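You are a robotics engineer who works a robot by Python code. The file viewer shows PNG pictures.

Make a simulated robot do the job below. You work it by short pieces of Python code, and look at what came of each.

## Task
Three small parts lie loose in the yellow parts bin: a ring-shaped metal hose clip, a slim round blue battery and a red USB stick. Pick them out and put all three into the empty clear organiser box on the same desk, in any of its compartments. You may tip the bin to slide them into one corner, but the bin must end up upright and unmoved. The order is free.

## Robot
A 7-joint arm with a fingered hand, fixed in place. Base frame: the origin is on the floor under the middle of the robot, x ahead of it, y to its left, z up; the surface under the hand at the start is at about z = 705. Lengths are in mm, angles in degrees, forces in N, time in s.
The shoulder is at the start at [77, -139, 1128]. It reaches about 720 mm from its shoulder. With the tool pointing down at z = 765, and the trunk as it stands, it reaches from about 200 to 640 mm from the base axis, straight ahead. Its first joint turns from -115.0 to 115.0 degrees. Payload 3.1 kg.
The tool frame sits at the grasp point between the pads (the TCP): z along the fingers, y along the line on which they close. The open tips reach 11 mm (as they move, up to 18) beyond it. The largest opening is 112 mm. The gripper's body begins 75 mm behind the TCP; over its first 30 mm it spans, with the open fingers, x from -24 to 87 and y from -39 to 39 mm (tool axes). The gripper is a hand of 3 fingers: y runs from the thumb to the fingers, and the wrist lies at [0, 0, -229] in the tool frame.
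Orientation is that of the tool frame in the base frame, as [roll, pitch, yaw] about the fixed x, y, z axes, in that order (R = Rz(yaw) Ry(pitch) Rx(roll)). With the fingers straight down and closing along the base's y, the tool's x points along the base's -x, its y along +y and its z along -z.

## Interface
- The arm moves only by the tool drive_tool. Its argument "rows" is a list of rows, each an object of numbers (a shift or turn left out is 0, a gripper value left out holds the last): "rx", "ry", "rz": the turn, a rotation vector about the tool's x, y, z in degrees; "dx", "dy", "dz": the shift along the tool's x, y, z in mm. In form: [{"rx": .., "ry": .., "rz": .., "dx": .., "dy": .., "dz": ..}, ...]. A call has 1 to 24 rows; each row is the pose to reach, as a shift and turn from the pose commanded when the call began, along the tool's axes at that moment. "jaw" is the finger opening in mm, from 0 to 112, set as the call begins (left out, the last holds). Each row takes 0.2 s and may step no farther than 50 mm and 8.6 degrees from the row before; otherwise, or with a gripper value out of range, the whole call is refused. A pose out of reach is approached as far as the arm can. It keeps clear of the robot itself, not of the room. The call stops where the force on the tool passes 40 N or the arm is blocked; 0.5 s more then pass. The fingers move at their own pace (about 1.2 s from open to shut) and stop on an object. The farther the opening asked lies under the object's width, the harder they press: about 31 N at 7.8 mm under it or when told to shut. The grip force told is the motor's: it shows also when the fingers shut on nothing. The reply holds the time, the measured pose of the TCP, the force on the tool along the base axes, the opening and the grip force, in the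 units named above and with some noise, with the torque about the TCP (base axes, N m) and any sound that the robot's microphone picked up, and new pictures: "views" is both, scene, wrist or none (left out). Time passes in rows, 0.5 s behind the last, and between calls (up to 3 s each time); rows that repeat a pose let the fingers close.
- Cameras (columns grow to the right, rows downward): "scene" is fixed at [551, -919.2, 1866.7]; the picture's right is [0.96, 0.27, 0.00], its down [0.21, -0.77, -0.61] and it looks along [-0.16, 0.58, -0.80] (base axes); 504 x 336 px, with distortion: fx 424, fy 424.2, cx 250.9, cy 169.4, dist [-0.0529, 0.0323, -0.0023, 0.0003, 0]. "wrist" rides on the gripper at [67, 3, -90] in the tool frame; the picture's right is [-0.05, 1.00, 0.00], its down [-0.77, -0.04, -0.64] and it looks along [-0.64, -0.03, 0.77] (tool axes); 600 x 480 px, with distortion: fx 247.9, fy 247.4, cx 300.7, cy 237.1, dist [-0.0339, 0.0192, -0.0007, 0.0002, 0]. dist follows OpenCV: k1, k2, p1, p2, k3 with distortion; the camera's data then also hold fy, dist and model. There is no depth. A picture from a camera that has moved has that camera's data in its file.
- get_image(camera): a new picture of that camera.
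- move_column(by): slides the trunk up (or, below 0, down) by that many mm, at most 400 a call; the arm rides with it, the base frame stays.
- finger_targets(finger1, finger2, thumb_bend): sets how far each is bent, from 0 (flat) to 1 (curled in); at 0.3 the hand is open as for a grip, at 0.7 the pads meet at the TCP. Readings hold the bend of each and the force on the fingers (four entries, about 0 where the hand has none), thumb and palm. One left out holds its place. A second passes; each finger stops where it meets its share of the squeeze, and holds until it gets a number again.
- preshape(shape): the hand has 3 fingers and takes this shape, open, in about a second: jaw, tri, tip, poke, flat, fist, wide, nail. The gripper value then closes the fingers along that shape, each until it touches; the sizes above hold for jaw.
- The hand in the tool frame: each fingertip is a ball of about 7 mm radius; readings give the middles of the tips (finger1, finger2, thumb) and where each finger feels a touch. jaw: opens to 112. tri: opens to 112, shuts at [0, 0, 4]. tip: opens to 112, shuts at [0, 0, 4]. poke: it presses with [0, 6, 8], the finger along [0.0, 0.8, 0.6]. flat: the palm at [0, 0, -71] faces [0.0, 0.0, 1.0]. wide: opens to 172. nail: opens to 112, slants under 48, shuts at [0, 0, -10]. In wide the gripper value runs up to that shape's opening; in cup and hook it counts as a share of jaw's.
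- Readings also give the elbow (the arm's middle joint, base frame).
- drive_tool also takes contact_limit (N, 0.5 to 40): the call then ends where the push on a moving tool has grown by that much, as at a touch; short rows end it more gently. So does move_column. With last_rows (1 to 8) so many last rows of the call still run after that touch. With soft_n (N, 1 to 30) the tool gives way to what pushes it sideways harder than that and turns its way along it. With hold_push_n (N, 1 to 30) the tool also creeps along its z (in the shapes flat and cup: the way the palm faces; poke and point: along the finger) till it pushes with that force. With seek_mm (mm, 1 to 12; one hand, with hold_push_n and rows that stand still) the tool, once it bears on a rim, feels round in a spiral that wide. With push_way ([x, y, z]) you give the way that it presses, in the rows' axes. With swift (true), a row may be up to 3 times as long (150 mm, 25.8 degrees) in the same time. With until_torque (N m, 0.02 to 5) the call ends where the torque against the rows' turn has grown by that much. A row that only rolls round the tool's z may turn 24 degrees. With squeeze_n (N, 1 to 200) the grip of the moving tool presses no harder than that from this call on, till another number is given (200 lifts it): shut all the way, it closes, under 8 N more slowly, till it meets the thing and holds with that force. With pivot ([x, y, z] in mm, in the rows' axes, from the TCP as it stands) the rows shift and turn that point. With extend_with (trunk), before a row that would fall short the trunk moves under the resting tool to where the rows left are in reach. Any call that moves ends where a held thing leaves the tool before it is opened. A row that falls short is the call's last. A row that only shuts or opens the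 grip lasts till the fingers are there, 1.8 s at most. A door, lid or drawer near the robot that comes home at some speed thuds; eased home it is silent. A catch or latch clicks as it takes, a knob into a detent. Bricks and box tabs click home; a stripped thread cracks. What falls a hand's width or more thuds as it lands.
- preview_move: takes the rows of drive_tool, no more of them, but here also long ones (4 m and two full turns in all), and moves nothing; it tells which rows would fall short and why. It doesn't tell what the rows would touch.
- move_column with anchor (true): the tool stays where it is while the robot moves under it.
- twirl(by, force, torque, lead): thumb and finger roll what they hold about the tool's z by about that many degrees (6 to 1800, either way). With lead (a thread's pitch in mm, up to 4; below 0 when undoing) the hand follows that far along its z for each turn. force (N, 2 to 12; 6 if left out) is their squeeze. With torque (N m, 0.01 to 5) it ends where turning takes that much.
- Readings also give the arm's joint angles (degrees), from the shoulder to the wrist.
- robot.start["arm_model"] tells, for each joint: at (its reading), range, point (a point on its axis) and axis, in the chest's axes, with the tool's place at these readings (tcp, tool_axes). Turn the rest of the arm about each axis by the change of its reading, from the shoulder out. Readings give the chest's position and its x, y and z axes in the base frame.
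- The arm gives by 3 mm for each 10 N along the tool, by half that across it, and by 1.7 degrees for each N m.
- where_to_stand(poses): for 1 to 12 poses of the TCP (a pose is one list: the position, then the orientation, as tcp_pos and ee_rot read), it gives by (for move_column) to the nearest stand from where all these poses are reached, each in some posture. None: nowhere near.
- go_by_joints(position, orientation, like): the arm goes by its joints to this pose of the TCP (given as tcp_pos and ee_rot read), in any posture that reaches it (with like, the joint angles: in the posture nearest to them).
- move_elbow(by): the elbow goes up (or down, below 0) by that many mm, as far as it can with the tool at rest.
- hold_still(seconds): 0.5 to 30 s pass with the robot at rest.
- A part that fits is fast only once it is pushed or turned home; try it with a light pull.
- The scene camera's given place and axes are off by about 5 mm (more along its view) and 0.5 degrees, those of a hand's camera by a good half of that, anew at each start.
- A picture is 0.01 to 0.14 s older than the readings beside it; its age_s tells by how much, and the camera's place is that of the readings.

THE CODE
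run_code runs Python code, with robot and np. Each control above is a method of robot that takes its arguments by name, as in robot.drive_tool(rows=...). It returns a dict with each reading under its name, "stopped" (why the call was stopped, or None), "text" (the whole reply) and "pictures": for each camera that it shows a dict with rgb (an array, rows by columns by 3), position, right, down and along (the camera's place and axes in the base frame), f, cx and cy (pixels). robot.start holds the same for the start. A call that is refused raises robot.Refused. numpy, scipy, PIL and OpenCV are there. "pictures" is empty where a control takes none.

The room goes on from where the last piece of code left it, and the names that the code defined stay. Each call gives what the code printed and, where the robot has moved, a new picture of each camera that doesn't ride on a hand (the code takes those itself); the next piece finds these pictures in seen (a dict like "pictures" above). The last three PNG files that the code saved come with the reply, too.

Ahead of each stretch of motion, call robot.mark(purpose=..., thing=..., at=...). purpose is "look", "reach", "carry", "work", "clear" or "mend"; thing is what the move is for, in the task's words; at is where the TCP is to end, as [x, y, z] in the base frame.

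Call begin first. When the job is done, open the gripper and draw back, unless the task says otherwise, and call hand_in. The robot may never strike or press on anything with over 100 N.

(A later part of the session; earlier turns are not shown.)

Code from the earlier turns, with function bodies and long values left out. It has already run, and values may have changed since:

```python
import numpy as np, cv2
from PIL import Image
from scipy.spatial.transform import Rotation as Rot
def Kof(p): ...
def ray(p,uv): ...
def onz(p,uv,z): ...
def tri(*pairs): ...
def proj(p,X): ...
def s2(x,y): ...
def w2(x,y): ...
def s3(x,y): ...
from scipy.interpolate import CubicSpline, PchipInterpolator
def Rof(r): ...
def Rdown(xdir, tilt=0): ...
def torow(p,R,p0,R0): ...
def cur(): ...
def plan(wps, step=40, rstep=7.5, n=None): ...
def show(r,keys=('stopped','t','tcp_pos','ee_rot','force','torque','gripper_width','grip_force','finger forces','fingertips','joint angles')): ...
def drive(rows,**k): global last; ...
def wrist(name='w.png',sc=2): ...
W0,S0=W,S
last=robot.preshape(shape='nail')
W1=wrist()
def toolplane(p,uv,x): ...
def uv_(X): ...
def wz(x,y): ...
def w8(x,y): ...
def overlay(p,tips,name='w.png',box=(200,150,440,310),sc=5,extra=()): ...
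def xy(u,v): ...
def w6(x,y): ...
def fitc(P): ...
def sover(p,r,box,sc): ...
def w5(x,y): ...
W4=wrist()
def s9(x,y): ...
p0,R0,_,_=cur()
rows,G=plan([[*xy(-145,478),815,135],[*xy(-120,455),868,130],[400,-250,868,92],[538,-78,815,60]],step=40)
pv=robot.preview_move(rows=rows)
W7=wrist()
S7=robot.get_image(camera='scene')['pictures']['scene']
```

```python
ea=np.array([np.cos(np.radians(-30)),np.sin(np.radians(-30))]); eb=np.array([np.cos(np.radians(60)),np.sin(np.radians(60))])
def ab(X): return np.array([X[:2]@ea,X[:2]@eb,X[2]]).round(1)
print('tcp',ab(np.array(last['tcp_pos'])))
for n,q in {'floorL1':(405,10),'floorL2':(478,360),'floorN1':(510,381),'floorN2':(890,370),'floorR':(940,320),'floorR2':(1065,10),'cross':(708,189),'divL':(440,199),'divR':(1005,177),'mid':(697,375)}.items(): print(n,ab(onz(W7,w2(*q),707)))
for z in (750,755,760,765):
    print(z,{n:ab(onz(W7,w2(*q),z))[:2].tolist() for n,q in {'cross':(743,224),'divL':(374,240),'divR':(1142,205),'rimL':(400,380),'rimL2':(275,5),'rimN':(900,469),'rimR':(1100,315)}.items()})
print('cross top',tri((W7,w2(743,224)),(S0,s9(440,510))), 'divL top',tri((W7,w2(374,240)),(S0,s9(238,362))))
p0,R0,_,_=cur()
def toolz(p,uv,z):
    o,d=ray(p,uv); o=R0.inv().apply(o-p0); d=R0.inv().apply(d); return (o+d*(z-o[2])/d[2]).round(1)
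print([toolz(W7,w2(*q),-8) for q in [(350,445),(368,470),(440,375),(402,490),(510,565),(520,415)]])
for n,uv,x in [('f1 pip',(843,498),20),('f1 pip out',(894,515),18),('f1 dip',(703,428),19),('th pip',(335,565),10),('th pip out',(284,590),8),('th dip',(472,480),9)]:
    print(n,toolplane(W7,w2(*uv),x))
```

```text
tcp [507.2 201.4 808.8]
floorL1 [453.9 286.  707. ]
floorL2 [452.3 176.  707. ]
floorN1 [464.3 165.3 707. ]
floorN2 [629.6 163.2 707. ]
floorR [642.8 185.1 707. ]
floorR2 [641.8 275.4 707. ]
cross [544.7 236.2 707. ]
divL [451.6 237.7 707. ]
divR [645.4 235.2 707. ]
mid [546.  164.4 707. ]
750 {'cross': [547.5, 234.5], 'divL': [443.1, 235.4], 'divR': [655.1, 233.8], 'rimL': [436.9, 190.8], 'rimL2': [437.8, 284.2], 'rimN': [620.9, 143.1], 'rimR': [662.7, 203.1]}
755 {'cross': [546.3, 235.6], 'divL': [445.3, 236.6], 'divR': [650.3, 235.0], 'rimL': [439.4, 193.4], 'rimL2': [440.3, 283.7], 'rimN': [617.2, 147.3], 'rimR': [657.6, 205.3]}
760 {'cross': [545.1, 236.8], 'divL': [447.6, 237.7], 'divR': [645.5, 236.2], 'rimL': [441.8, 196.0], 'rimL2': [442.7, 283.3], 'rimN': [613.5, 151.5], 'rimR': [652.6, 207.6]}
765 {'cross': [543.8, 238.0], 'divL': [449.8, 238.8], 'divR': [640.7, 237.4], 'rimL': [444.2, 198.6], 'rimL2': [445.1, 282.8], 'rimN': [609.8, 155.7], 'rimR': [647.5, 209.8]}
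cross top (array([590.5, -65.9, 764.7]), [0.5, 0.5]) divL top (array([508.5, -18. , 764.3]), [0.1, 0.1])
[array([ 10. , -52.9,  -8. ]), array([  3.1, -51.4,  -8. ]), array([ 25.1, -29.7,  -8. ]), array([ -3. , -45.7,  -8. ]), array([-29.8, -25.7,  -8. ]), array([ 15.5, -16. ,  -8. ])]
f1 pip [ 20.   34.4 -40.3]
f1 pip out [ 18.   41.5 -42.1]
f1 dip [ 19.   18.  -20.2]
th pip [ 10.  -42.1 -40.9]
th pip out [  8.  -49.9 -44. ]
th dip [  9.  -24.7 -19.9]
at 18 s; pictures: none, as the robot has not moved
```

```python
def handpts(op,nail=True):
    # sphere model of the fingers in the nail shape; op=-5 is fully shut
    t=(op+5)/53
    pip=np.array([38.3,-41])*(1-t)+np.array([49.3,-48])*t
    dip=np.array([21.4,-20])*(1-t)+np.array([43,-22.5])*t
    tip=np.array([5,-10])*(1-t)+np.array([31,-10])*t
    base=np.array([29,-78]); P=[]
    for x,s in ((10,1),(-10,1),(0,-1)):
        for A,B in ((base,pip),(pip,dip),(dip,tip)):
            for k in np.linspace(0,1,6):
                q=A*(1-k)+B*k; P.append([x,s*q[0],q[1],7.5])
        for dx in (-4,4): P.append([x+dx,s*pip[0],pip[1],8.5]); P.append([x+dx,s*dip[0],dip[1],7])
    return np.array(P)
Hs=handpts(-5); Hs[:,1]-=3
ringp=np.array([[-3+20*np.cos(t),-24+20*np.sin(t),-8,1] for t in np.linspace(0,6.28,16)]+[[6,-49,-8,4.5],[12,-42,-8,6],[20,-32,-8,6]])
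def ab2xy(a,b): return a*ea+b*eb
def comp_clear(P,a,b,z,xdir,box):
    X=Rdown(xdir).apply(P[:,:3])+[*ab2xy(a,b),z]
    A=X[:,:2]@ea;B=X[:,:2]@eb;Z=X[:,2]; k=np.clip((Z-707)/55,0,1)
    a0,a1,b0,b1,ta0,ta1,tb0,tb1=box
    d=np.stack([A-(a0-ta0*k),(a1+ta1*k)-A,B-(b0-tb0*k),(b1+tb1*k)-B],1)
    h=np.maximum(Z-762,0)[:,None]
    d=np.where(h>0,np.hypot(np.maximum(d,0),h),d)
    return (d.min(1)-P[:,3]).min()
C1=(451.5,544.5,162,236,4,0,5,0); C2=(546,644,162,236,0,3,5,0); C3=(451.5,544.5,238,316,4,0,0,0)
from scipy.optimize import minimize
P=np.vstack([Hs,handpts(7),ringp])
for z in (706,714,720,726):
    for xd in (30,45,60,75,90,100):
        r=minimize(lambda q:-comp_clear(P,q[0],q[1],z,xd,C1),[500,199],method='Nelder-Mead')
        print(z,xd,r.x.round(1),round(-r.fun,1))
```

```text
706 30 [494.2 198. ] -1.3
706 45 [497.1 197. ] -4.1
706 60 [499.9 209. ] -4.6
706 75 [498.7 196.6] -5.7
706 90 [497.3 197.9] -3.6
706 100 [495.6 195.3] -4.7
714 30 [494.  197.6] -0.9
714 45 [496.8 198. ] -3.9
714 60 [499.6 198.5] -4.3
714 75 [498.4 196.8] -5.4
714 90 [497.  197.3] -3.3
714 100 [496.5 194.9] -4.4
720 30 [494.  197.3] -0.7
720 45 [496.6 199.9] -3.6
720 60 [499.4 191.7] -4.1
720 75 [498.2 197.4] -5.2
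720 90 [496.8 195.5] -3.1
720 100 [493.1 194.7] -4.1
726 30 [495.1 196. ] 0.7
726 45 [498.5 195.4] -1.3
726 60 [501.3 193.8] -1.7
726 75 [500.6 203.6] -2.3
726 90 [498.5 197. ] -1.0
726 100 [498.5 196.7] -1.5
at 18 s; pictures: none, as the robot has not moved
```

```python
def Rfull(xdir,tilt=0,lean=0): return Rdown(xdir,tilt)*Rot.from_euler('x',lean,degrees=True)
def comp_clear(P,a,b,z,R,box):
    X=R.apply(P[:,:3])+[*ab2xy(a,b),z]
    A=X[:,:2]@ea;B=X[:,:2]@eb;Z=X[:,2]; k=np.clip((Z-707)/55,0,1)
    a0,a1,b0,b1,ta0,ta1,tb0,tb1=box
    d=np.stack([A-(a0-ta0*k),(a1+ta1*k)-A,B-(b0-tb0*k),(b1+tb1*k)-B],1)
    h=np.maximum(Z-762,0)[:,None]
    d=np.where(h>0,np.hypot(np.maximum(d,0),h),d)
    return (d.min(1)-P[:,3]).min()
for lean in (0,-10,-15,-20,10,20):
  for xd in (20,30,40,60):
    R=Rfull(xd,0,lean); low=(R.apply(ringp[:,:3])[:,2]-5).min(); cen=R.apply([0,-26,-8])[2]
    z=707.5-low
    best=max((minimize(lambda q:-comp_clear(P,q[0],q[1],z,R,C1),x0,method='Nelder-Mead') for x0 in ([500,199],[512,192])),key=lambda r:-r.fun)
    print(lean,xd,'z',round(z,1),'ring centre z',round(z+cen,1),best.x.round(1),round(-best.fun,1))
```

```text
0 20 z 704.5 ring centre z 712.5 [494.4 198.8] -5.0
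0 30 z 704.5 ring centre z 712.5 [494.2 198. ] -1.3
0 40 z 704.5 ring centre z 712.5 [496.2 198.7] -3.4
0 60 z 704.5 ring centre z 712.5 [499.9 194. ] -4.7
-10 20 z 713.1 ring centre z 716.5 [501.7 195.3] -2.0
-10 30 z 713.1 ring centre z 716.5 [500.6 195.2] 0.0
-10 40 z 713.1 ring centre z 716.5 [501.9 196.8] -1.5
-10 60 z 713.1 ring centre z 716.5 [504.2 201.3] -1.0
-15 20 z 717.5 ring centre z 718.5 [505.2 191.5] 0.5
-15 30 z 717.5 ring centre z 718.5 [505.  191.8] 2.2
-15 40 z 717.5 ring centre z 718.5 [506.9 194.7] 0.9
-15 60 z 717.5 ring centre z 718.5 [509.1 203.3] 1.5
-20 20 z 721.7 ring centre z 720.4 [506.3 188.8] 1.6
-20 30 z 721.7 ring centre z 720.4 [509.5 191.2] 4.6
-20 40 z 721.7 ring centre z 720.4 [511.1 193.8] 3.0
-20 60 z 721.7 ring centre z 720.4 [513.1 196.3] 3.1
10 20 z 703.9 ring centre z 716.3 [493.7 202. ] -6.9
10 30 z 703.9 ring centre z 716.3 [490.2 200.6] -3.0
10 40 z 703.9 ring centre z 716.3 [491.8 198.9] -5.3
10 60 z 703.9 ring centre z 716.3 [495.2 194.9] -6.7
20 20 z 703.6 ring centre z 720.0 [488.  205.1] -8.0
20 30 z 703.6 ring centre z 720.0 [485.6 203. ] -4.0
20 40 z 703.6 ring centre z 720.0 [487.3 200.5] -5.8
20 60 z 703.6 ring centre z 720.0 [490.4 187.6] -7.3
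at 18 s; pictures: none, as the robot has not moved
```

```python
def cur6():
    r,p,y=last['ee_rot']; return np.array([*last['tcp_pos'],y,-p,(r%360)-180],float)
def plan(wps,step=40,rstep=7.5,n=None):
    p0=np.array(last['tcp_pos'],float);R0=Rof(last);q0=cur6()
    q0[3]+=360*round((wps[0][3]-q0[3])/360)
    Q=np.array([q0]+[list(w)+[0]*(6-len(w)) for w in wps],float)
    met=lambda D: np.maximum(np.linalg.norm(D[:,:3],axis=1)/step,np.linalg.norm(D[:,3:],axis=1)/rstep)
    s=np.r_[0,np.cumsum(met(np.diff(Q,axis=0)))]
    f=PchipInterpolator(s,Q); ss=np.linspace(0,s[-1],600); D=f(ss)
    L=np.r_[0,np.cumsum(met(np.diff(D,axis=0)))]
    N=n or max(2,int(np.ceil(L[-1]+1.3)))
    v=np.ones(N); v[0]=.5; v[-1]=.35
    if N>4: v[-2]=.75
    c=np.cumsum(v)/v.sum()*L[-1]
    G=f(np.interp(c,L,ss))
    return [torow(g[:3],Rfull(*g[3:]),p0,R0) for g in G],G
rows,G=plan([[*ab2xy(510,193),785,38,0,-17],[*ab2xy(510,192),752,33,0,-20]],step=20,rstep=7)
for g in G: print(g.round(),round(comp_clear(np.vstack([Hs,ringp]),*ab(g[:3]),Rfull(*g[3:]),C1),1))
drive(rows)
W8=wrist(); print(ab(np.array(last['tcp_pos'])))
```

```text
[540. -80. 809.  57.   0.  -2.] 49.2
[539. -83. 806.  52.   0.  -7.] 43.7
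[539. -85. 801.  46.   0. -11.] 35.6
[538. -87. 791.  41.   0. -15.] 25.0
[538. -88. 774.  36.   0. -19.] 9.2
[538. -89. 759.  34.   0. -20.] 5.4
[538. -89. 752.  33.   0. -20.] 5.3
{'stopped': None, 't': 19.6, 'tcp_pos': [536.3, -86.8, 755.8], 'ee_rot': [159.8, 0.4, 33.1], 'force': [-0.3, 0.1, -0.3], 'torque': [0.01, -0.02, 0.0], 'gripper_width': 0.0, 'grip_force': 9.4, 'finger forces': [3.9, 3.6, 0.0, 0.0, 7.0, 0.0], 'fingertips': [[9.6, 1.7, -9.2], [-9.7, 2.2, -9.6], [0.5, -7.9, -11.4]], 'joint angles': [-33.0, 50.1, 74.5, 89.5, -88.3, 12.9, 126.2]}
['touch: [[9.5, -1.8, -9.9], [-8.0, -2.5, -10.0], [0.9, -3.3, -11.3]]', "joints allow a turn about the tool's z of: [120.0, -330.0]"]
[507.8 193.  755.8]
at 20 s; pictures: scene, w.png
```

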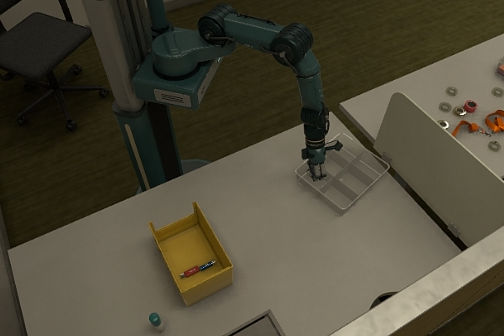

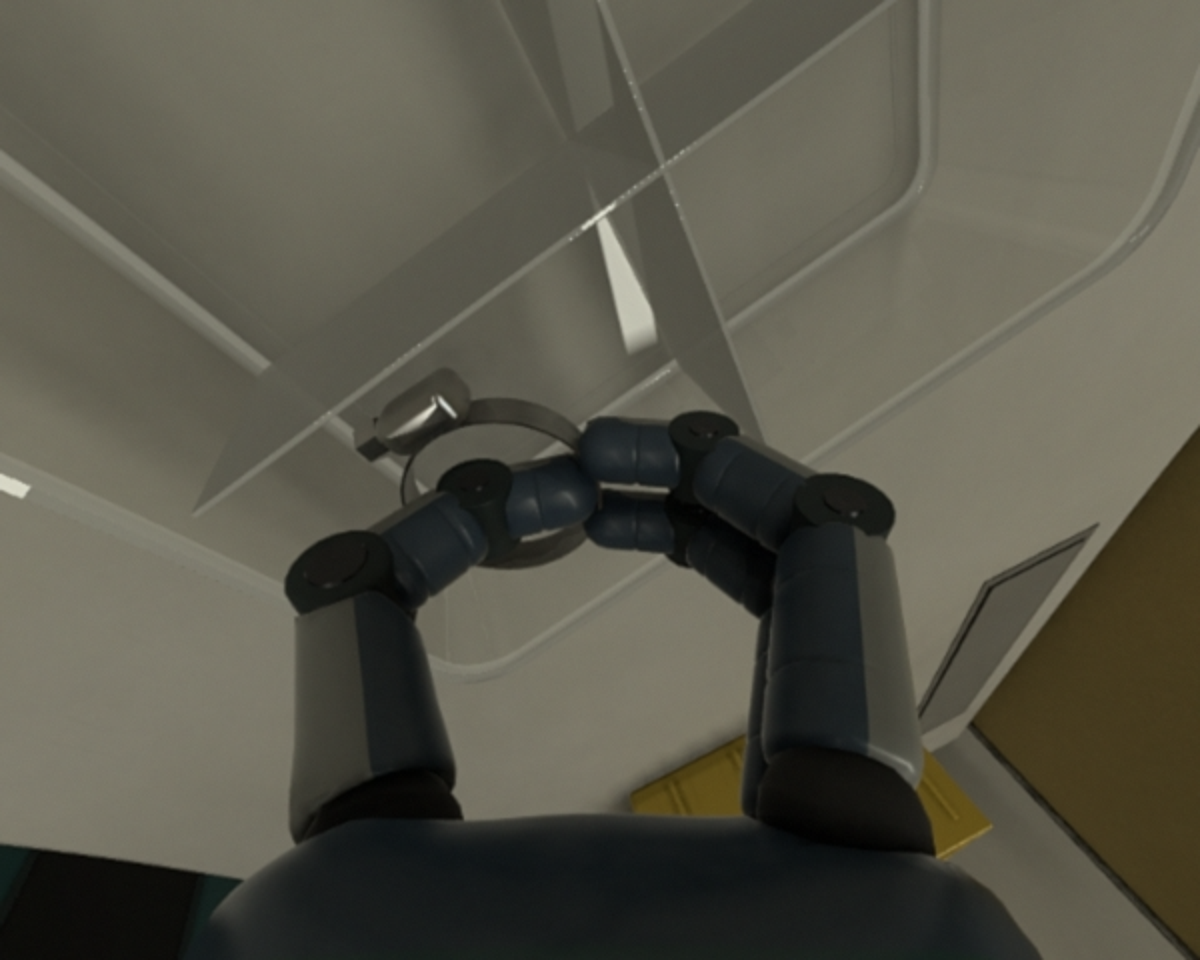

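```python
for n,(a,b) in {'cross':((743,224),(664,168)),'divL':((374,240),(194,515)),'crossfloor':((708,189),(572,137))}.items():
    X,e=tri((W7,w2(*a)),(W8,w2(*b))); print(n,ab(X),e)
p0,R0,_,_=cur()
rows=[torow([*ab2xy(a,192.5),z],R0,p0,R0) for a,z in ((508.8,749),(509.5,742),(509.5,736),(509.5,731),(509.5,727),(509.5,724),(509.5,722))]
drive(rows,contact_limit=2)
W9=wrist(); print(ab(np.array(last['tcp_pos'])))
```

```text
cross [547.6 234.5 749.9] [0.0, 0.0]
divL [444.7 236.6 753.7] [0.4, 0.4]
crossfloor [545.1 236.9 707.7] [0.8, 0.8]
{'stopped': None, 't': 21.6, 'tcp_pos': [538.0, -86.9, 719.7], 'ee_rot': [159.8, 0.4, 33.1], 'force': [-0.3, 0.3, 0.3], 'torque': [0.0, 0.01, -0.01], 'gripper_width': 0.0, 'grip_force': 9.1, 'finger forces': [4.2, 3.5, 0.0, 0.1, 7.1, 0.0], 'fingertips': [[9.6, 1.7, -9.2], [-9.7, 2.2, -9.6], [0.5, -7.9, -11.4]], 'joint angles': [-33.2, 50.6, 82.5, 81.7, -89.4, 12.9, 127.1]}
['touch: [[8.9, -2.3, -10.1], [-8.6, -1.9, -9.5], [1.5, -2.0, -11.3]]', "joints allow a turn about the tool's z of: [120.0, -330.0]"]
[509.4 193.7 719.7]
at 22 s; pictures: scene, w.png
```

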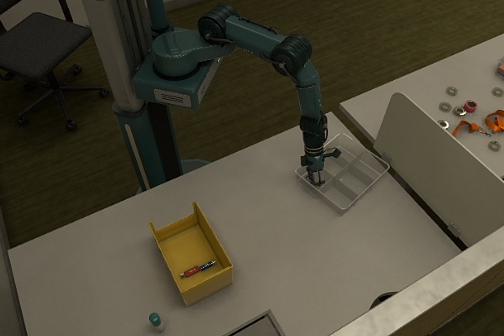

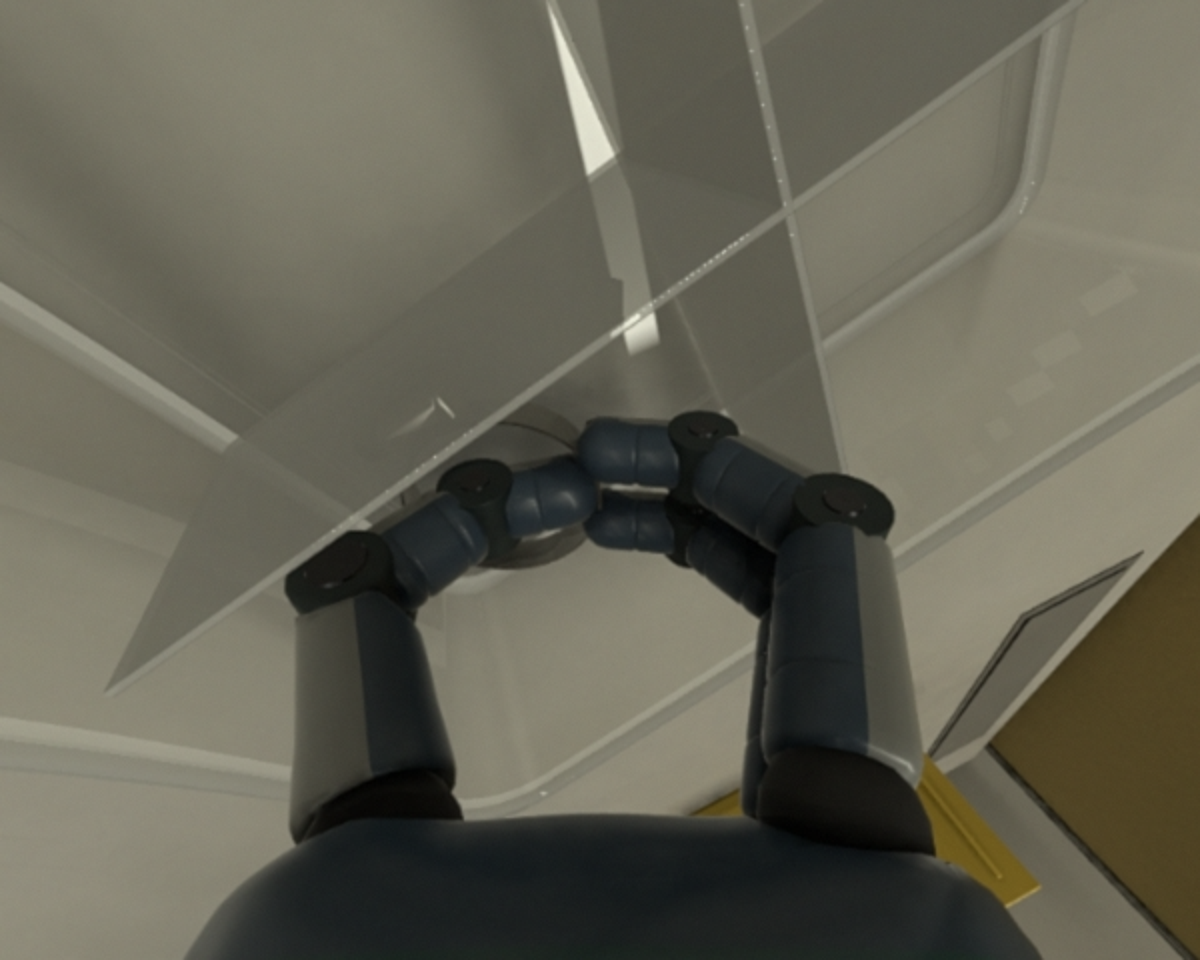

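```python
robot.mark(purpose='clear',thing='hose clip',at=[*ab2xy(508,190),800])
rows,G=plan([[*ab2xy(509.4,193.5),755,33,0,-20],[*ab2xy(507,188),800,37,0,-10]],step=25,rstep=6)
drive([dict(dz=0)]*3+rows,jaw=9)
W10=wrist()
S10=robot.get_image(camera='scene')['pictures']['scene']; L10=last
Image.fromarray(sover(S10,last,(260,70,400,230),6)).save('s2.png')
```

```text
{'stopped': None, 't': 24.6, 'tcp_pos': [532.5, -91.5, 802.5], 'ee_rot': [169.9, -0.2, 37.0], 'force': [0.3, 0.5, 0.3], 'torque': [0.03, 0.0, 0.0], 'gripper_width': 8.9, 'grip_force': 0.1, 'finger forces': [0.1, 0.0, 0.1, 0.0, 0.0, 0.1], 'fingertips': [[9.8, 12.8, -9.8], [-10.5, 11.1, -10.1], [-0.2, -12.4, -10.5]], 'joint angles': [3.7, 5.9, 59.5, 105.7, -43.4, 9.8, 85.9]}
["joints allow a turn about the tool's z of: [130.0, -260.0]"]
at 25 s; pictures: scene, w.png, s2.png
```

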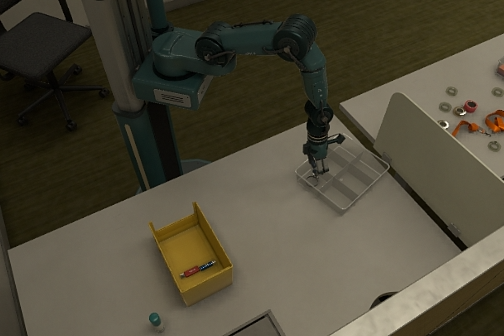

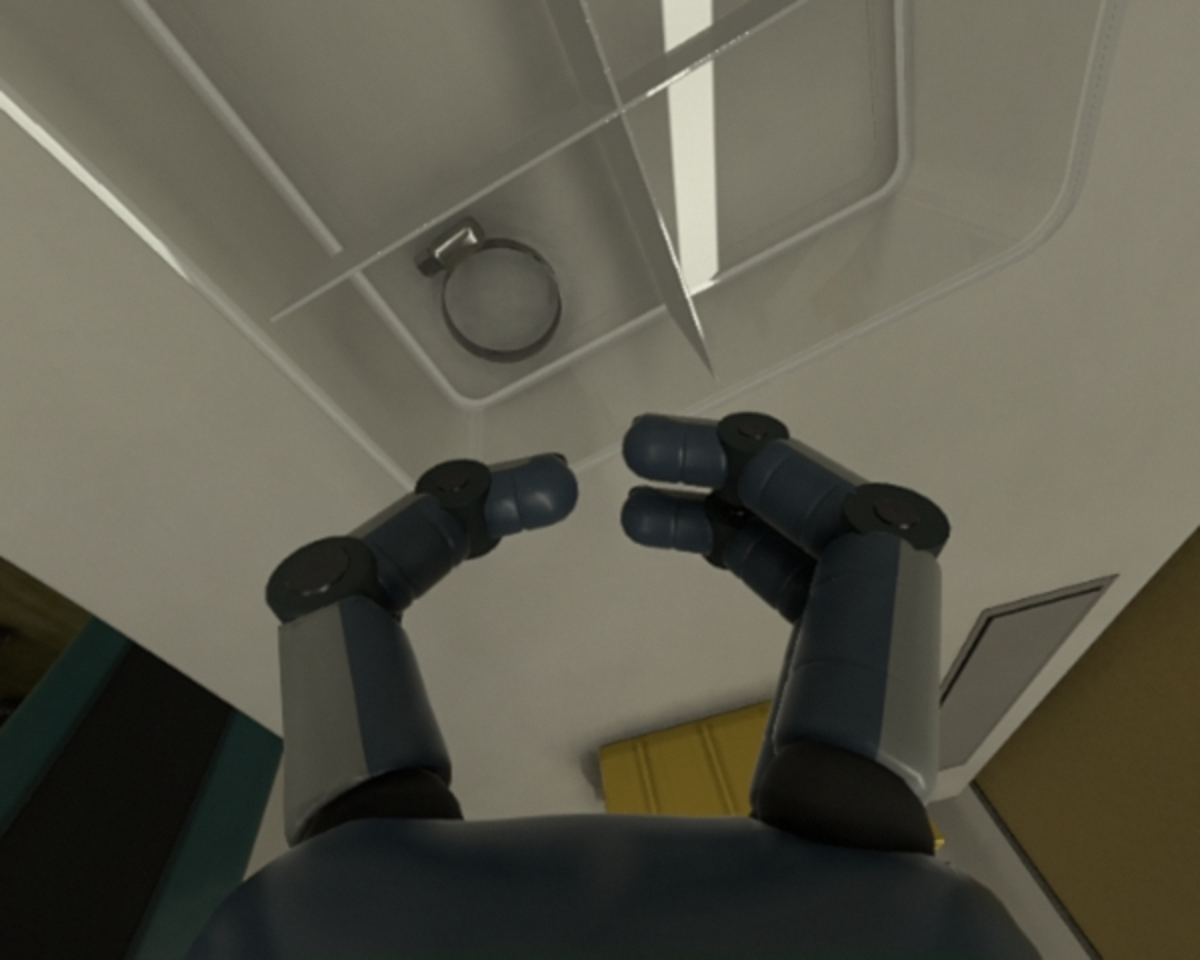

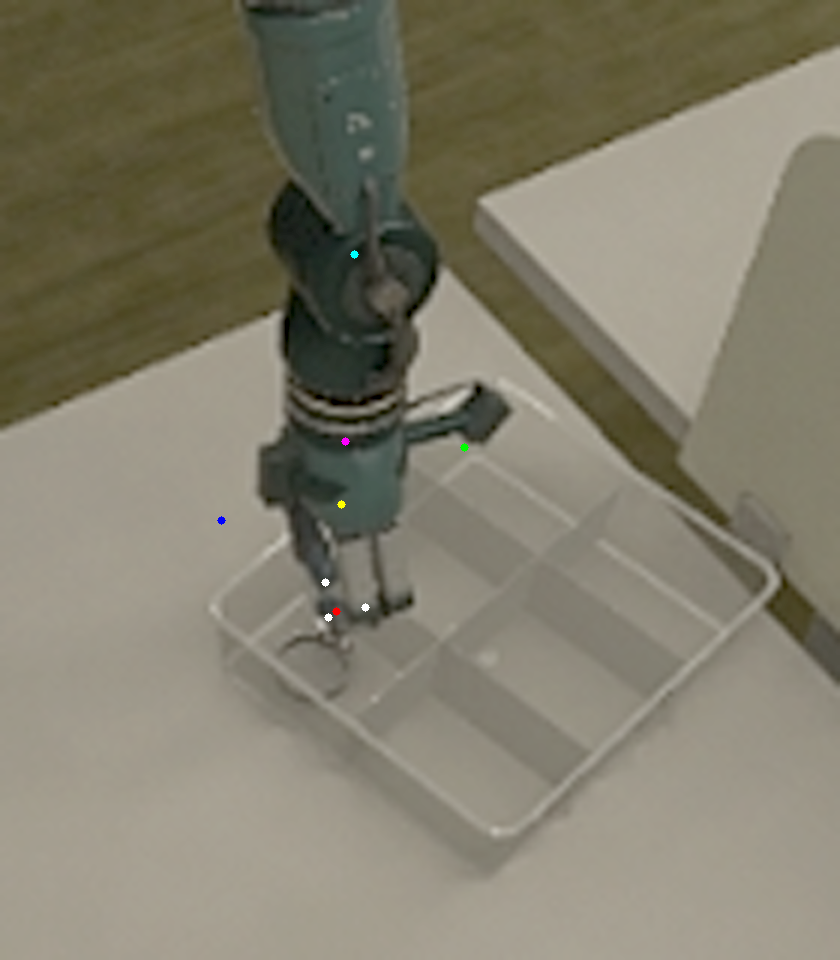

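```python
def savg(n=8):
    ps=[robot.get_image(camera='scene')['pictures']['scene'] for _ in range(n)]
    p=dict(ps[0]); p['rgb']=np.mean([q['rgb'] for q in ps],0); return p
def rect(p,r,y=0,off=(0,0,0),xr=(-80,120),zr=(-200,20),sc=5):
    xs=np.arange(xr[0],xr[1],1/sc); zs=np.arange(zr[0],zr[1],1/sc); X,Z=np.meshgrid(xs,zs)
    T=np.stack([X.ravel(),np.full(X.size,y),Z.ravel()],1); Wd=Rof(r).apply(T)+r['tcp_pos']+np.array(off)-p['position']
    c=np.stack([Wd@p['right'],Wd@p['down'],Wd@p['along']],1); a=c[:,0]/c[:,2]; b=c[:,1]/c[:,2]; k1,k2,p1,p2,_=p['dist']; r2=a*a+b*b
    m=1+k1*r2+k2*r2*r2; u=(a*m+2*p1*a*b+p2*(r2+2*a*a))*p['f']+p['cx']; v=(b*m+p1*(r2+2*b*b)+2*p2*a*b)*p['fy']+p['cy']
    im=cv2.remap(np.float32(p['rgb']),np.float32(u.reshape(X.shape)),np.float32(v.reshape(X.shape)),cv2.INTER_CUBIC)
    im=(np.clip(im/200.,0,1)**.6*255).astype(np.uint8).copy()
    for x in range(xr[0],xr[1],20):
        for z in range(zr[0],zr[1],20): cv2.circle(im,(int((x-xr[0])*sc),int((z-zr[0])*sc)),3 if x and z else 5,(255,0,0),-1)
        cv2.putText(im,str(x),(int((x-xr[0])*sc)-10,15),0,.5,(0,0,255),1)
    for z in range(zr[0],zr[1],20): cv2.putText(im,str(z),(2,int((z-zr[0])*sc)),0,.5,(0,0,255),1)
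    return im
SA=savg()
Image.fromarray(rect(SA,last)).save('a.png')
Image.fromarray(rect(S0,robot.start)).save('b.png')
```

```text
at 25 s; pictures: a.png, b.png
```

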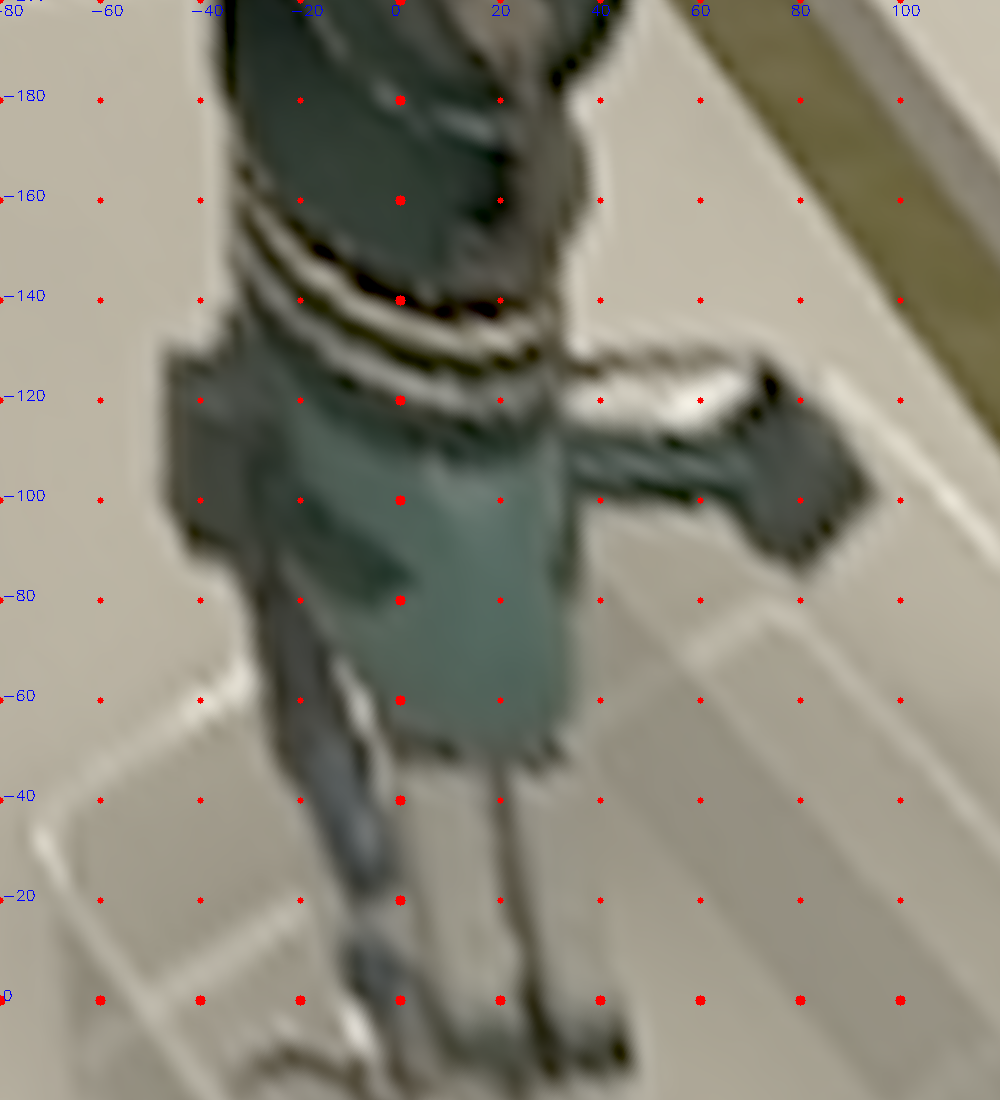

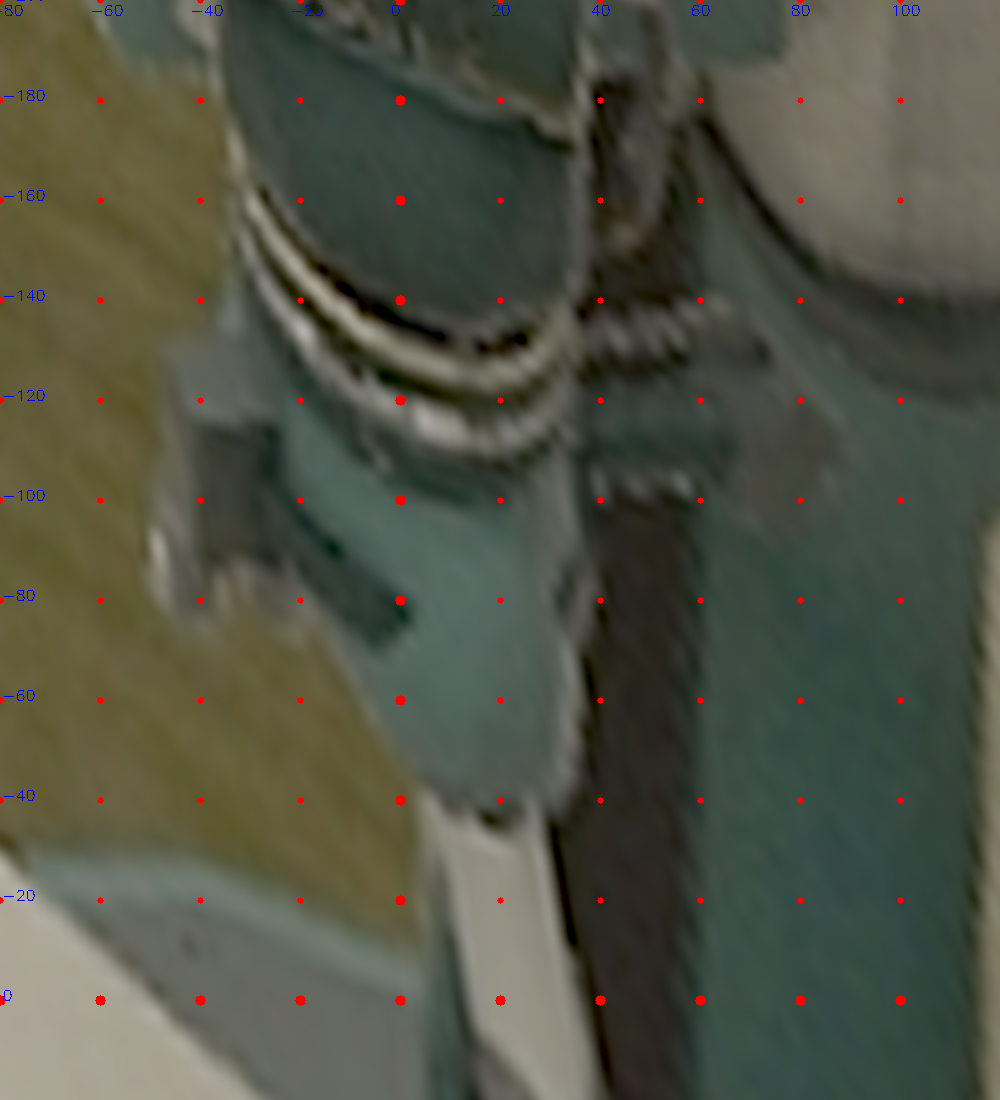

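```python
print('back bar',tri((W0,wz(95,768)),(W1,w2(474,625))),tri((W0,wz(497,1045)),(W1,w2(737,618))))
for z in (815,825): print([uv_(onz(W1,w2(*q),z)) for q in [(474,625),(737,618),(472,645),(738,638)]])
print('rim L',[uv_(onz(W1,w2(*q),828)) for q in [(228,125),(300,310),(370,470),(462,650)]],'rim R',[uv_(onz(W1,w2(*q),828)) for q in [(897,85),(860,250),(815,420),(748,645)]])
rows,G=plan([[490,-180,855,45,0,-3],[*xy(-85,490),872,66],[*xy(-160,518),842,73],[*xy(-167,520),768,73]],step=42); 
for g in G: print(g.round(),uv_(g[:3]))
pv=robot.preview_move(rows=rows); print(pv['text'])
```

```text
back bar (array([ 279.4, -581.8,  808.7]), [0.7, 0.7]) (array([ 383.3, -487.3,  804.6]), [0.2, 0.2])
[array([-211.2,  599.2,  815. ]), array([-77.5, 600. , 815. ]), array([-216.4,  617.8,  815. ]), array([-74.6, 618.4, 815. ])]
[array([-206.1,  584.3,  825. ]), array([-81.5, 585. , 825. ]), array([-210.8,  601.6,  825. ]), array([-78.8, 602.1, 825. ])]
rim L [array([-218.2,  387.7,  828. ]), array([-220.5,  429.1,  828. ]), array([-220.6,  485.7,  828. ]), array([-215.1,  601. ,  828. ])] rim R [array([-73.2, 387.7, 828. ]), array([-71.6, 420.8, 828. ]), array([-71.6, 472.4, 828. ]), array([-74.3, 603.8, 828. ])]
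[ 527. -107.  814.   38.    0.   -9.] [296.8 447.8 813.8]
[ 513. -137.  836.   41.    0.   -6.] [265.9 459.8 835.8]
[ 496. -169.  852.   44.    0.   -3.] [231.4 470.6 852.4]
[ 475. -202.  858.   47.    0.   -2.] [192.9 478.7 858.1]
[ 449. -232.  862.   50.    0.   -2.] [153.4 482.  862. ]
[ 421. -261.  865.   52.    0.   -1.] [113.7 482.3 865.1]
[ 393. -288.  868.   55.    0.   -1.] [ 74.  481.3 867.5]
[ 364. -315.  869.   57.    0.   -0.] [ 34.2 480.2 869.4]
[ 336. -343.  871.   60.    0.   -0.] [ -5.6 480.2 870.8]
[ 309. -373.  872.   63.    0.   -0.] [-45.3 482.8 871.7]
[ 287. -406.  872.   66.    0.   -0.] [-84.5 489.9 872. ]
[ 269. -441.  866.   69.    0.    0.] [-121.5  502.5  865.6]
[ 255. -474.  849.   73.    0.    0.] [-154.9  516.   849.1]
[ 251. -484.  812.   73.    0.    0.] [-165.1  519.5  811.8]
[ 250. -486.  782.   73.    0.    0.] [-166.8  520.   781.9]
[ 250. -486.  768.   73.    0.    0.] [-167.  520.  768.]
every row is in reach
fingertips at the last pose, as now bent (base frame): [[263.0, -480.0, 776.0], [256.0, -498.0, 776.0], [237.0, -482.0, 777.0]]
at 25 s; pictures: scene
```

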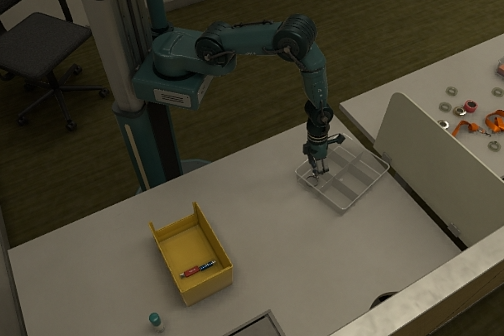

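```python
robot.mark(purpose='reach',thing='red USB stick',at=[*xy(-167,520),705])
drive(rows,jaw=36)
W11=wrist(); print(uv_(last['tcp_pos']))
SA=savg(); Image.fromarray(sover(SA,last,(130,170,260,320),7)).save('s2.png')
```

```text
{'stopped': None, 't': 29.0, 'tcp_pos': [250.3, -485.0, 765.2], 'ee_rot': [-179.9, -0.2, 73.2], 'force': [0.3, -0.4, 0.9], 'torque': [0.03, 0.03, 0.02], 'gripper_width': 34.8, 'grip_force': 0.0, 'finger forces': [0.0, 0.1, 0.0, 0.0, 0.0, 0.0], 'fingertips': [[9.5, 24.6, -10.6], [-9.7, 25.1, -9.7], [-0.6, -26.5, -11.2]], 'joint angles': [67.8, 1.1, 75.6, 73.9, 0.1, 30.7, -52.0]}
["joints allow a turn about the tool's z of: [230.0, -130.0]"]
[-166.   519.9  765.2]
code8:17: RuntimeWarning: invalid value encountered in power
  im=np.clip((im/255.)**.6*255,0,255).astype(np.uint8).copy()
code8:17: RuntimeWarning: invalid value encountered in cast
  im=np.clip((im/255.)**.6*255,0,255).astype(np.uint8).copy()
at 29 s; pictures: scene, w.png, s2.png
```

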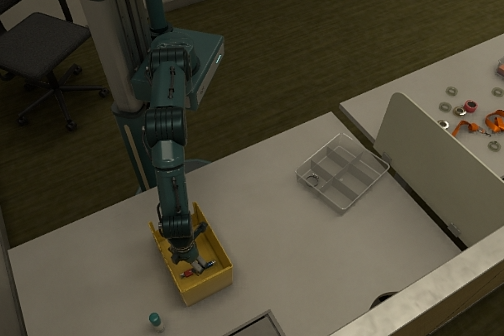

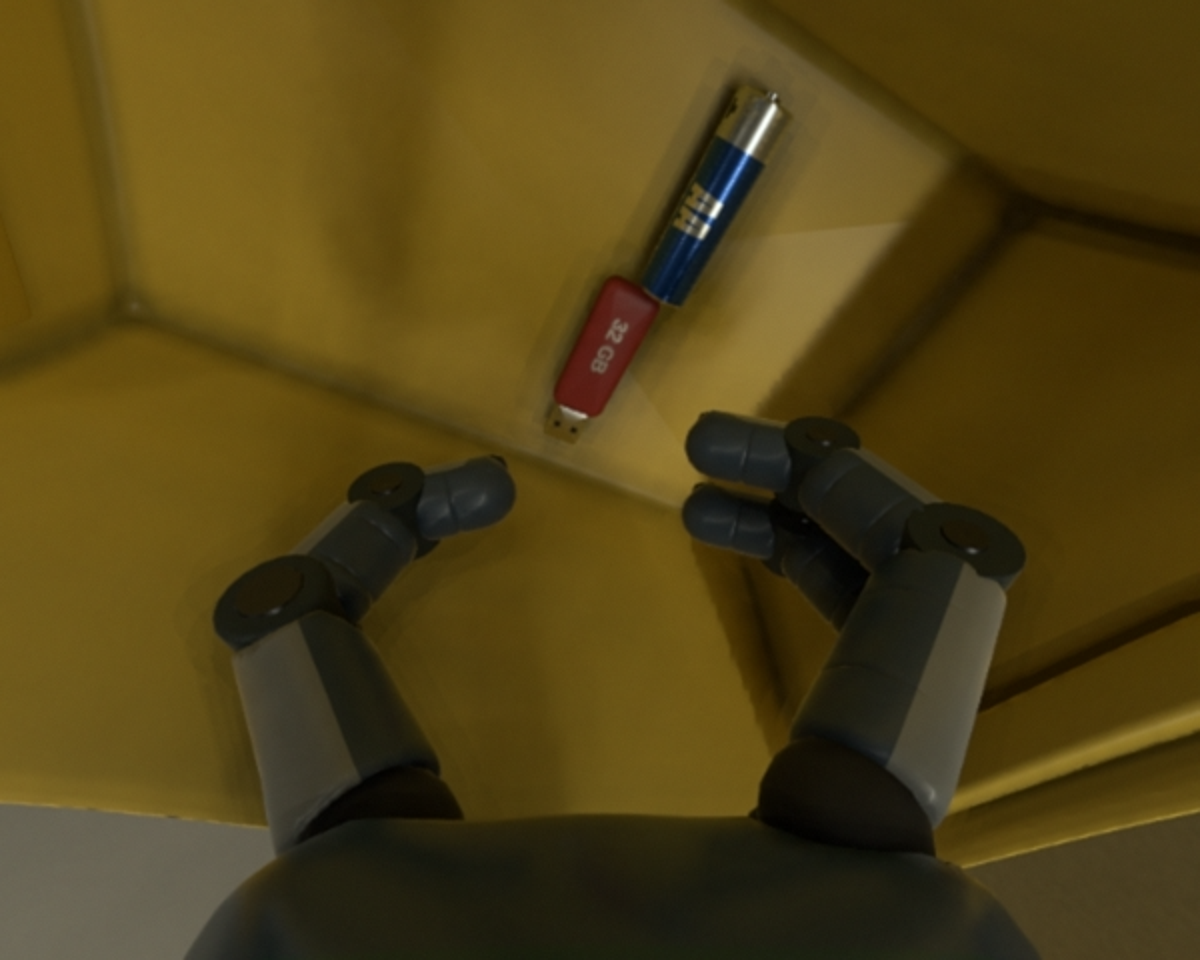

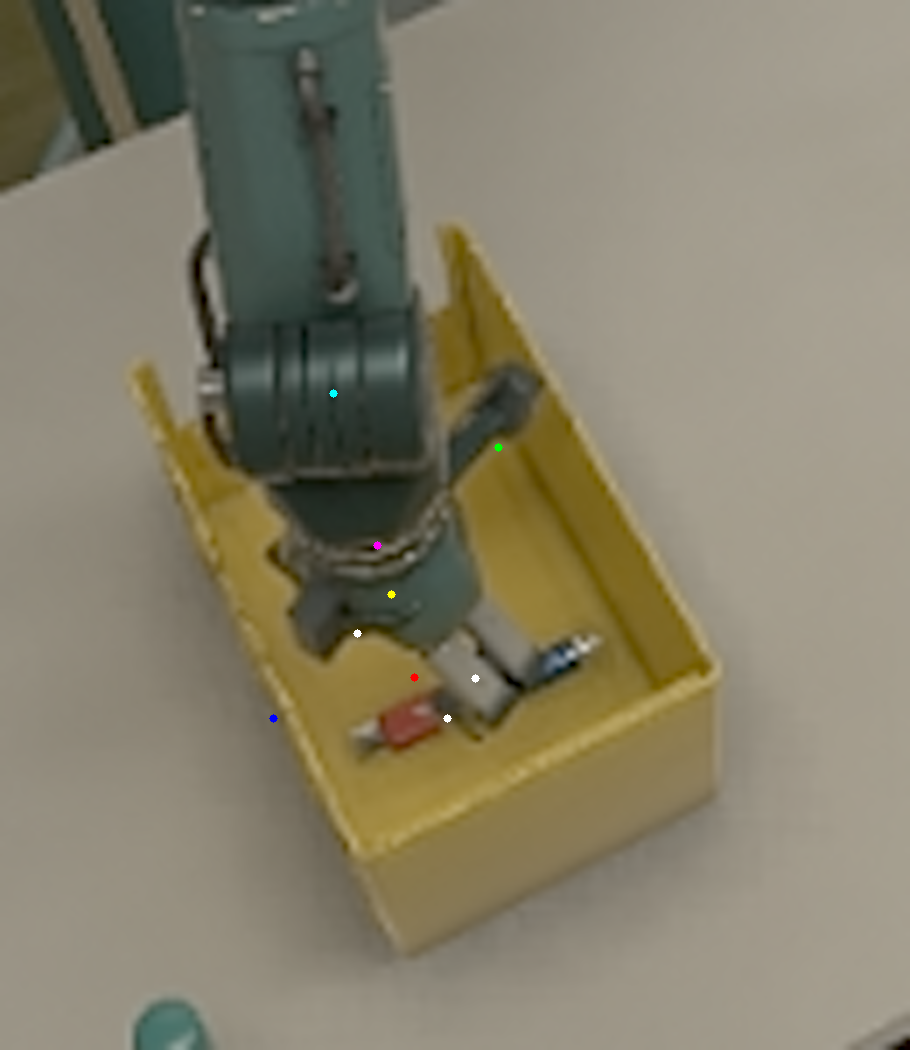

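```python
print('usb top',[uv_(onz(W11,w2(*q),716)) for q in [(610,274),(661,301),(553,400),(600,419)]],'plug',[uv_(onz(W11,w2(*q),714)) for q in [(544,431),(576,443)]])
print('bat',[uv_(onz(W11,w2(*q),715)) for q in [(642,285),(682,306),(737,86),(789,112),(773,94)]])
print('text',[ (uv_(X),e) for X,e in [tri((W11,w2(609,346)),(W4,w2(571,604))),tri((W11,w2(557,424)),(W4,w2(442,592)))]])
print('floor',[uv_(onz(W11,w2(*q),708)) for q in [(130,312),(400,400),(680,512),(1018,208),(760,15)]])
p0,R0,_,_=cur(); print(uv_(W11['position']-R0.apply([67,3,-90])))
print([uv_(p0+R0.apply(t)) for t in last['fingertips']])
```

```text
usb top [array([-143.5,  512. ,  716. ]), array([-144. ,  528.4,  716. ]), array([-187.4,  512.8,  716. ]), array([-187.5,  529.8,  716. ])] plug [array([-201.4,  514.9,  714. ]), array([-201.3,  527. ,  714. ])]
bat [array([-142.6,  521.6,  715. ]), array([-142.9,  534.8,  715. ]), array([-94.2, 519.8, 715. ]), array([-92.9, 533.4, 715. ]), array([-91.8, 528. , 715. ])]
text [(array([-160.6,  520.1,  719.7]), [0.6, 0.6]), (array([-194.2,  517.2,  716.9]), [0.6, 0.6])]
floor [array([-219.2,  384.3,  708. ]), array([-214.9,  466.2,  708. ]), array([-218.9,  581. ,  708. ]), array([-82.5, 604.7, 708. ]), array([-81.3, 518.5, 708. ])]
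[-165.6  520.6  765.8]
[array([-146. ,  537.2,  775.8]), array([-162.7,  546.7,  774.8]), array([-179. ,  496.9,  776.4])]
at 29 s; pictures: none, as the robot has not moved
```

```python
p0,R0,_,_=cur()
R=Rdown(73)
rows=[torow([*xy(u,v),z],R,p0,R0) for u,v,z in ((-166.7,521.5,757),(-167.5,523.3,745),(-167.5,523.5,733),(-167.5,523.5,722),(-167.5,523.5,714),(-167.5,523.5,709),(-167.5,523.5,706),(-167.5,523.5,703.5),(-167.5,523.5,701.5))]
drive(rows,contact_limit=3)
W12=wrist(); print(uv_(last['tcp_pos']))
def sover(p,r,box,sc):
    im=cv2.resize(np.float32(p['rgb'][box[1]:box[3],box[0]:box[2]]),None,fx=sc,fy=sc,interpolation=cv2.INTER_CUBIC)
    return (np.clip(im/255.,0,1)**.6*255).astype(np.uint8)
SA=savg(); Image.fromarray(sover(SA,last,(130,170,260,320),7)).save('s2.png')
```

```text
{'stopped': "stopped in row 9: the force on the tool changed by as much as was asked; the commanded pose now lies on the row's line, as far along as the tool got", 't': 32.4, 'tcp_pos': [250.8, -490.7, 705.8], 'ee_rot': [179.8, 0.1, 72.6], 'force': [-0.2, -0.3, 0.7], 'torque': [-0.02, -0.04, -0.01], 'gripper_width': 35.8, 'grip_force': 0.1, 'finger forces': [0.1, 0.8, 0.0, 0.1, 0.0, 0.0], 'fingertips': [[9.8, 25.5, -10.0], [-9.7, 25.1, -9.7], [-0.6, -26.5, -11.2]], 'joint angles': [67.7, 1.3, 90.9, 57.1, 0.1, 31.7, -51.7]}
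['touch: [-, [-8.9, 20.8, -2.9], -]', "joints allow a turn about the tool's z of: [230.0, -130.0]", "stopped in row 9: the force on the tool changed by as much as was asked; the commanded pose now lies on the row's line, as far along as the tool got"]
[-169.6  524.3  705.8]
at 32 s; pictures: scene, w.png, s2.png
```

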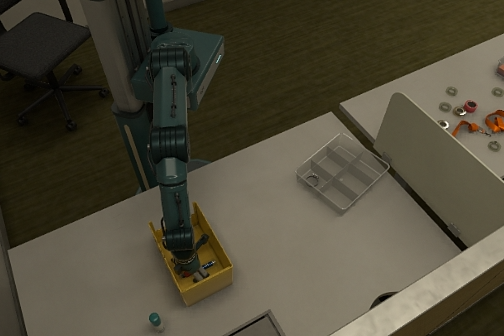

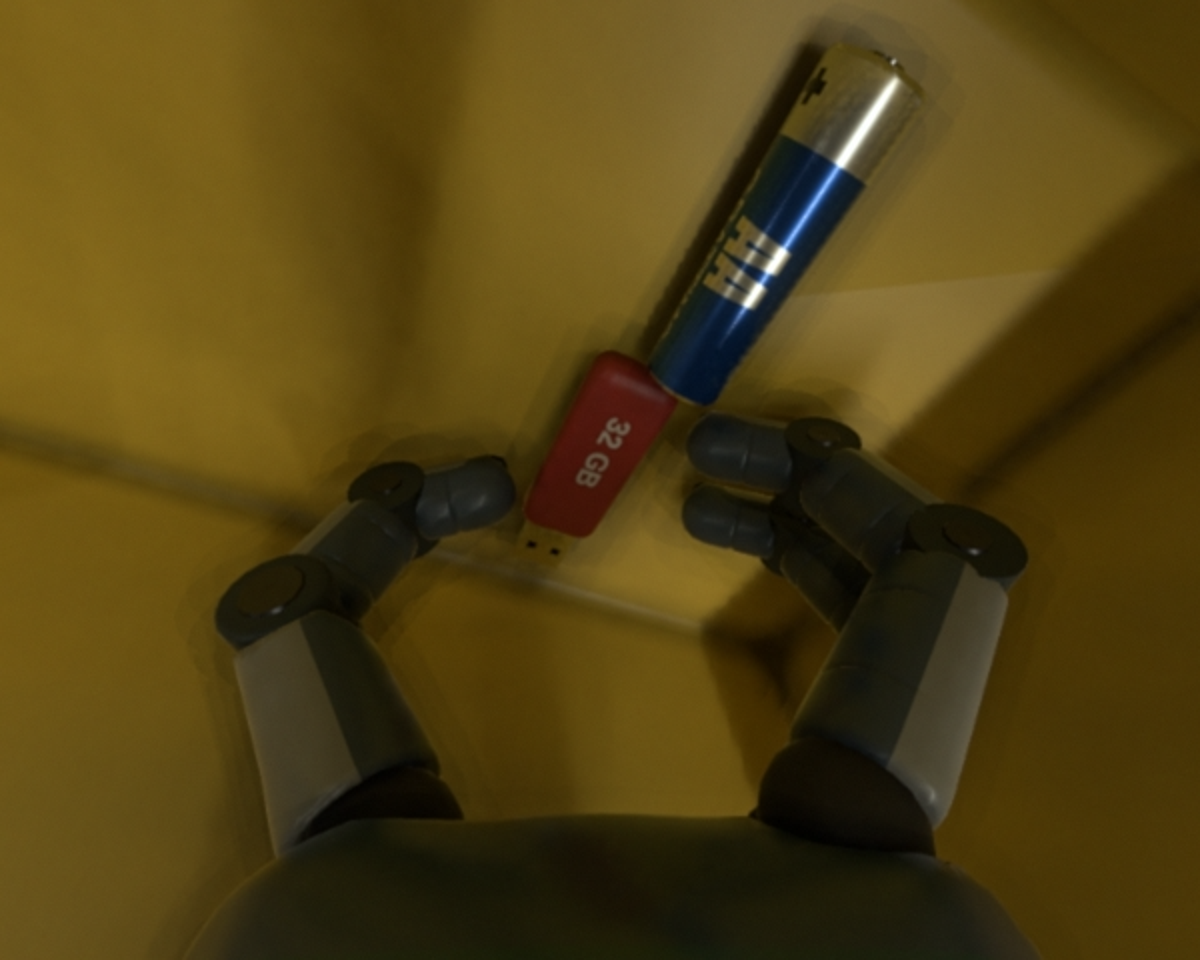

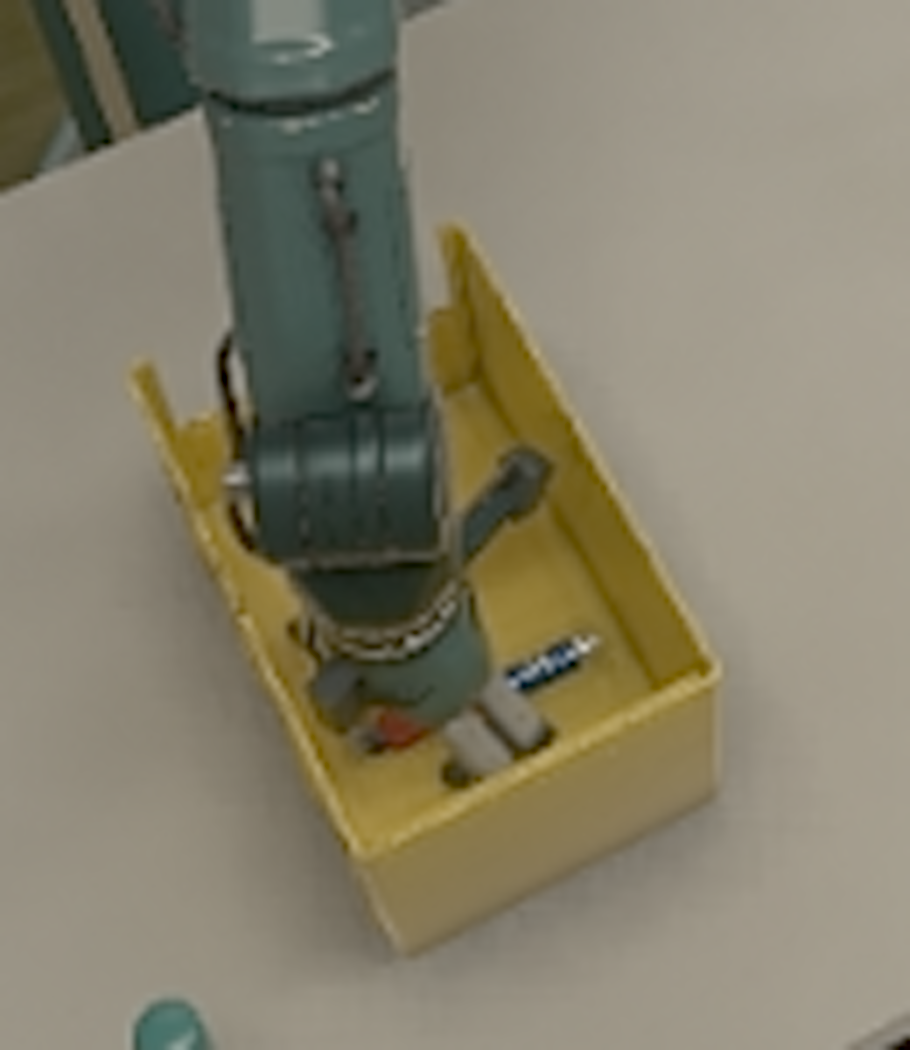

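```python
drive([dict(dx=2.6,dy=1.0)]*6,jaw=0,squeeze_n=6,hold_push_n=2.5)
W13=wrist(); print(uv_(last['tcp_pos']))
```

```text
{'stopped': None, 't': 34.1, 'tcp_pos': [251.9, -488.3, 705.7], 'ee_rot': [179.8, 0.1, 72.6], 'force': [-0.2, -0.2, 1.3], 'torque': [0.0, -0.02, 0.02], 'gripper_width': 14.4, 'grip_force': 6.6, 'finger forces': [2.7, 3.2, 0.1, 0.0, 4.8, 0.0], 'fingertips': [[9.7, 12.2, -10.6], [-10.1, 10.5, -9.9], [-0.2, -17.0, -10.8]], 'joint angles': [67.6, 1.3, 90.9, 57.6, 0.0, 31.3, -51.5]}
['mean force: [-0.12, -0.21, 2.16]', 'touch: [[10.1, 7.9, -9.0], [-9.9, 8.4, -9.5], [-0.2, -12.1, -10.6]]', "joints allow a turn about the tool's z of: [230.0, -130.0]"]
[-167.2  523.4  705.7]
at 34 s; pictures: scene, w.png
```

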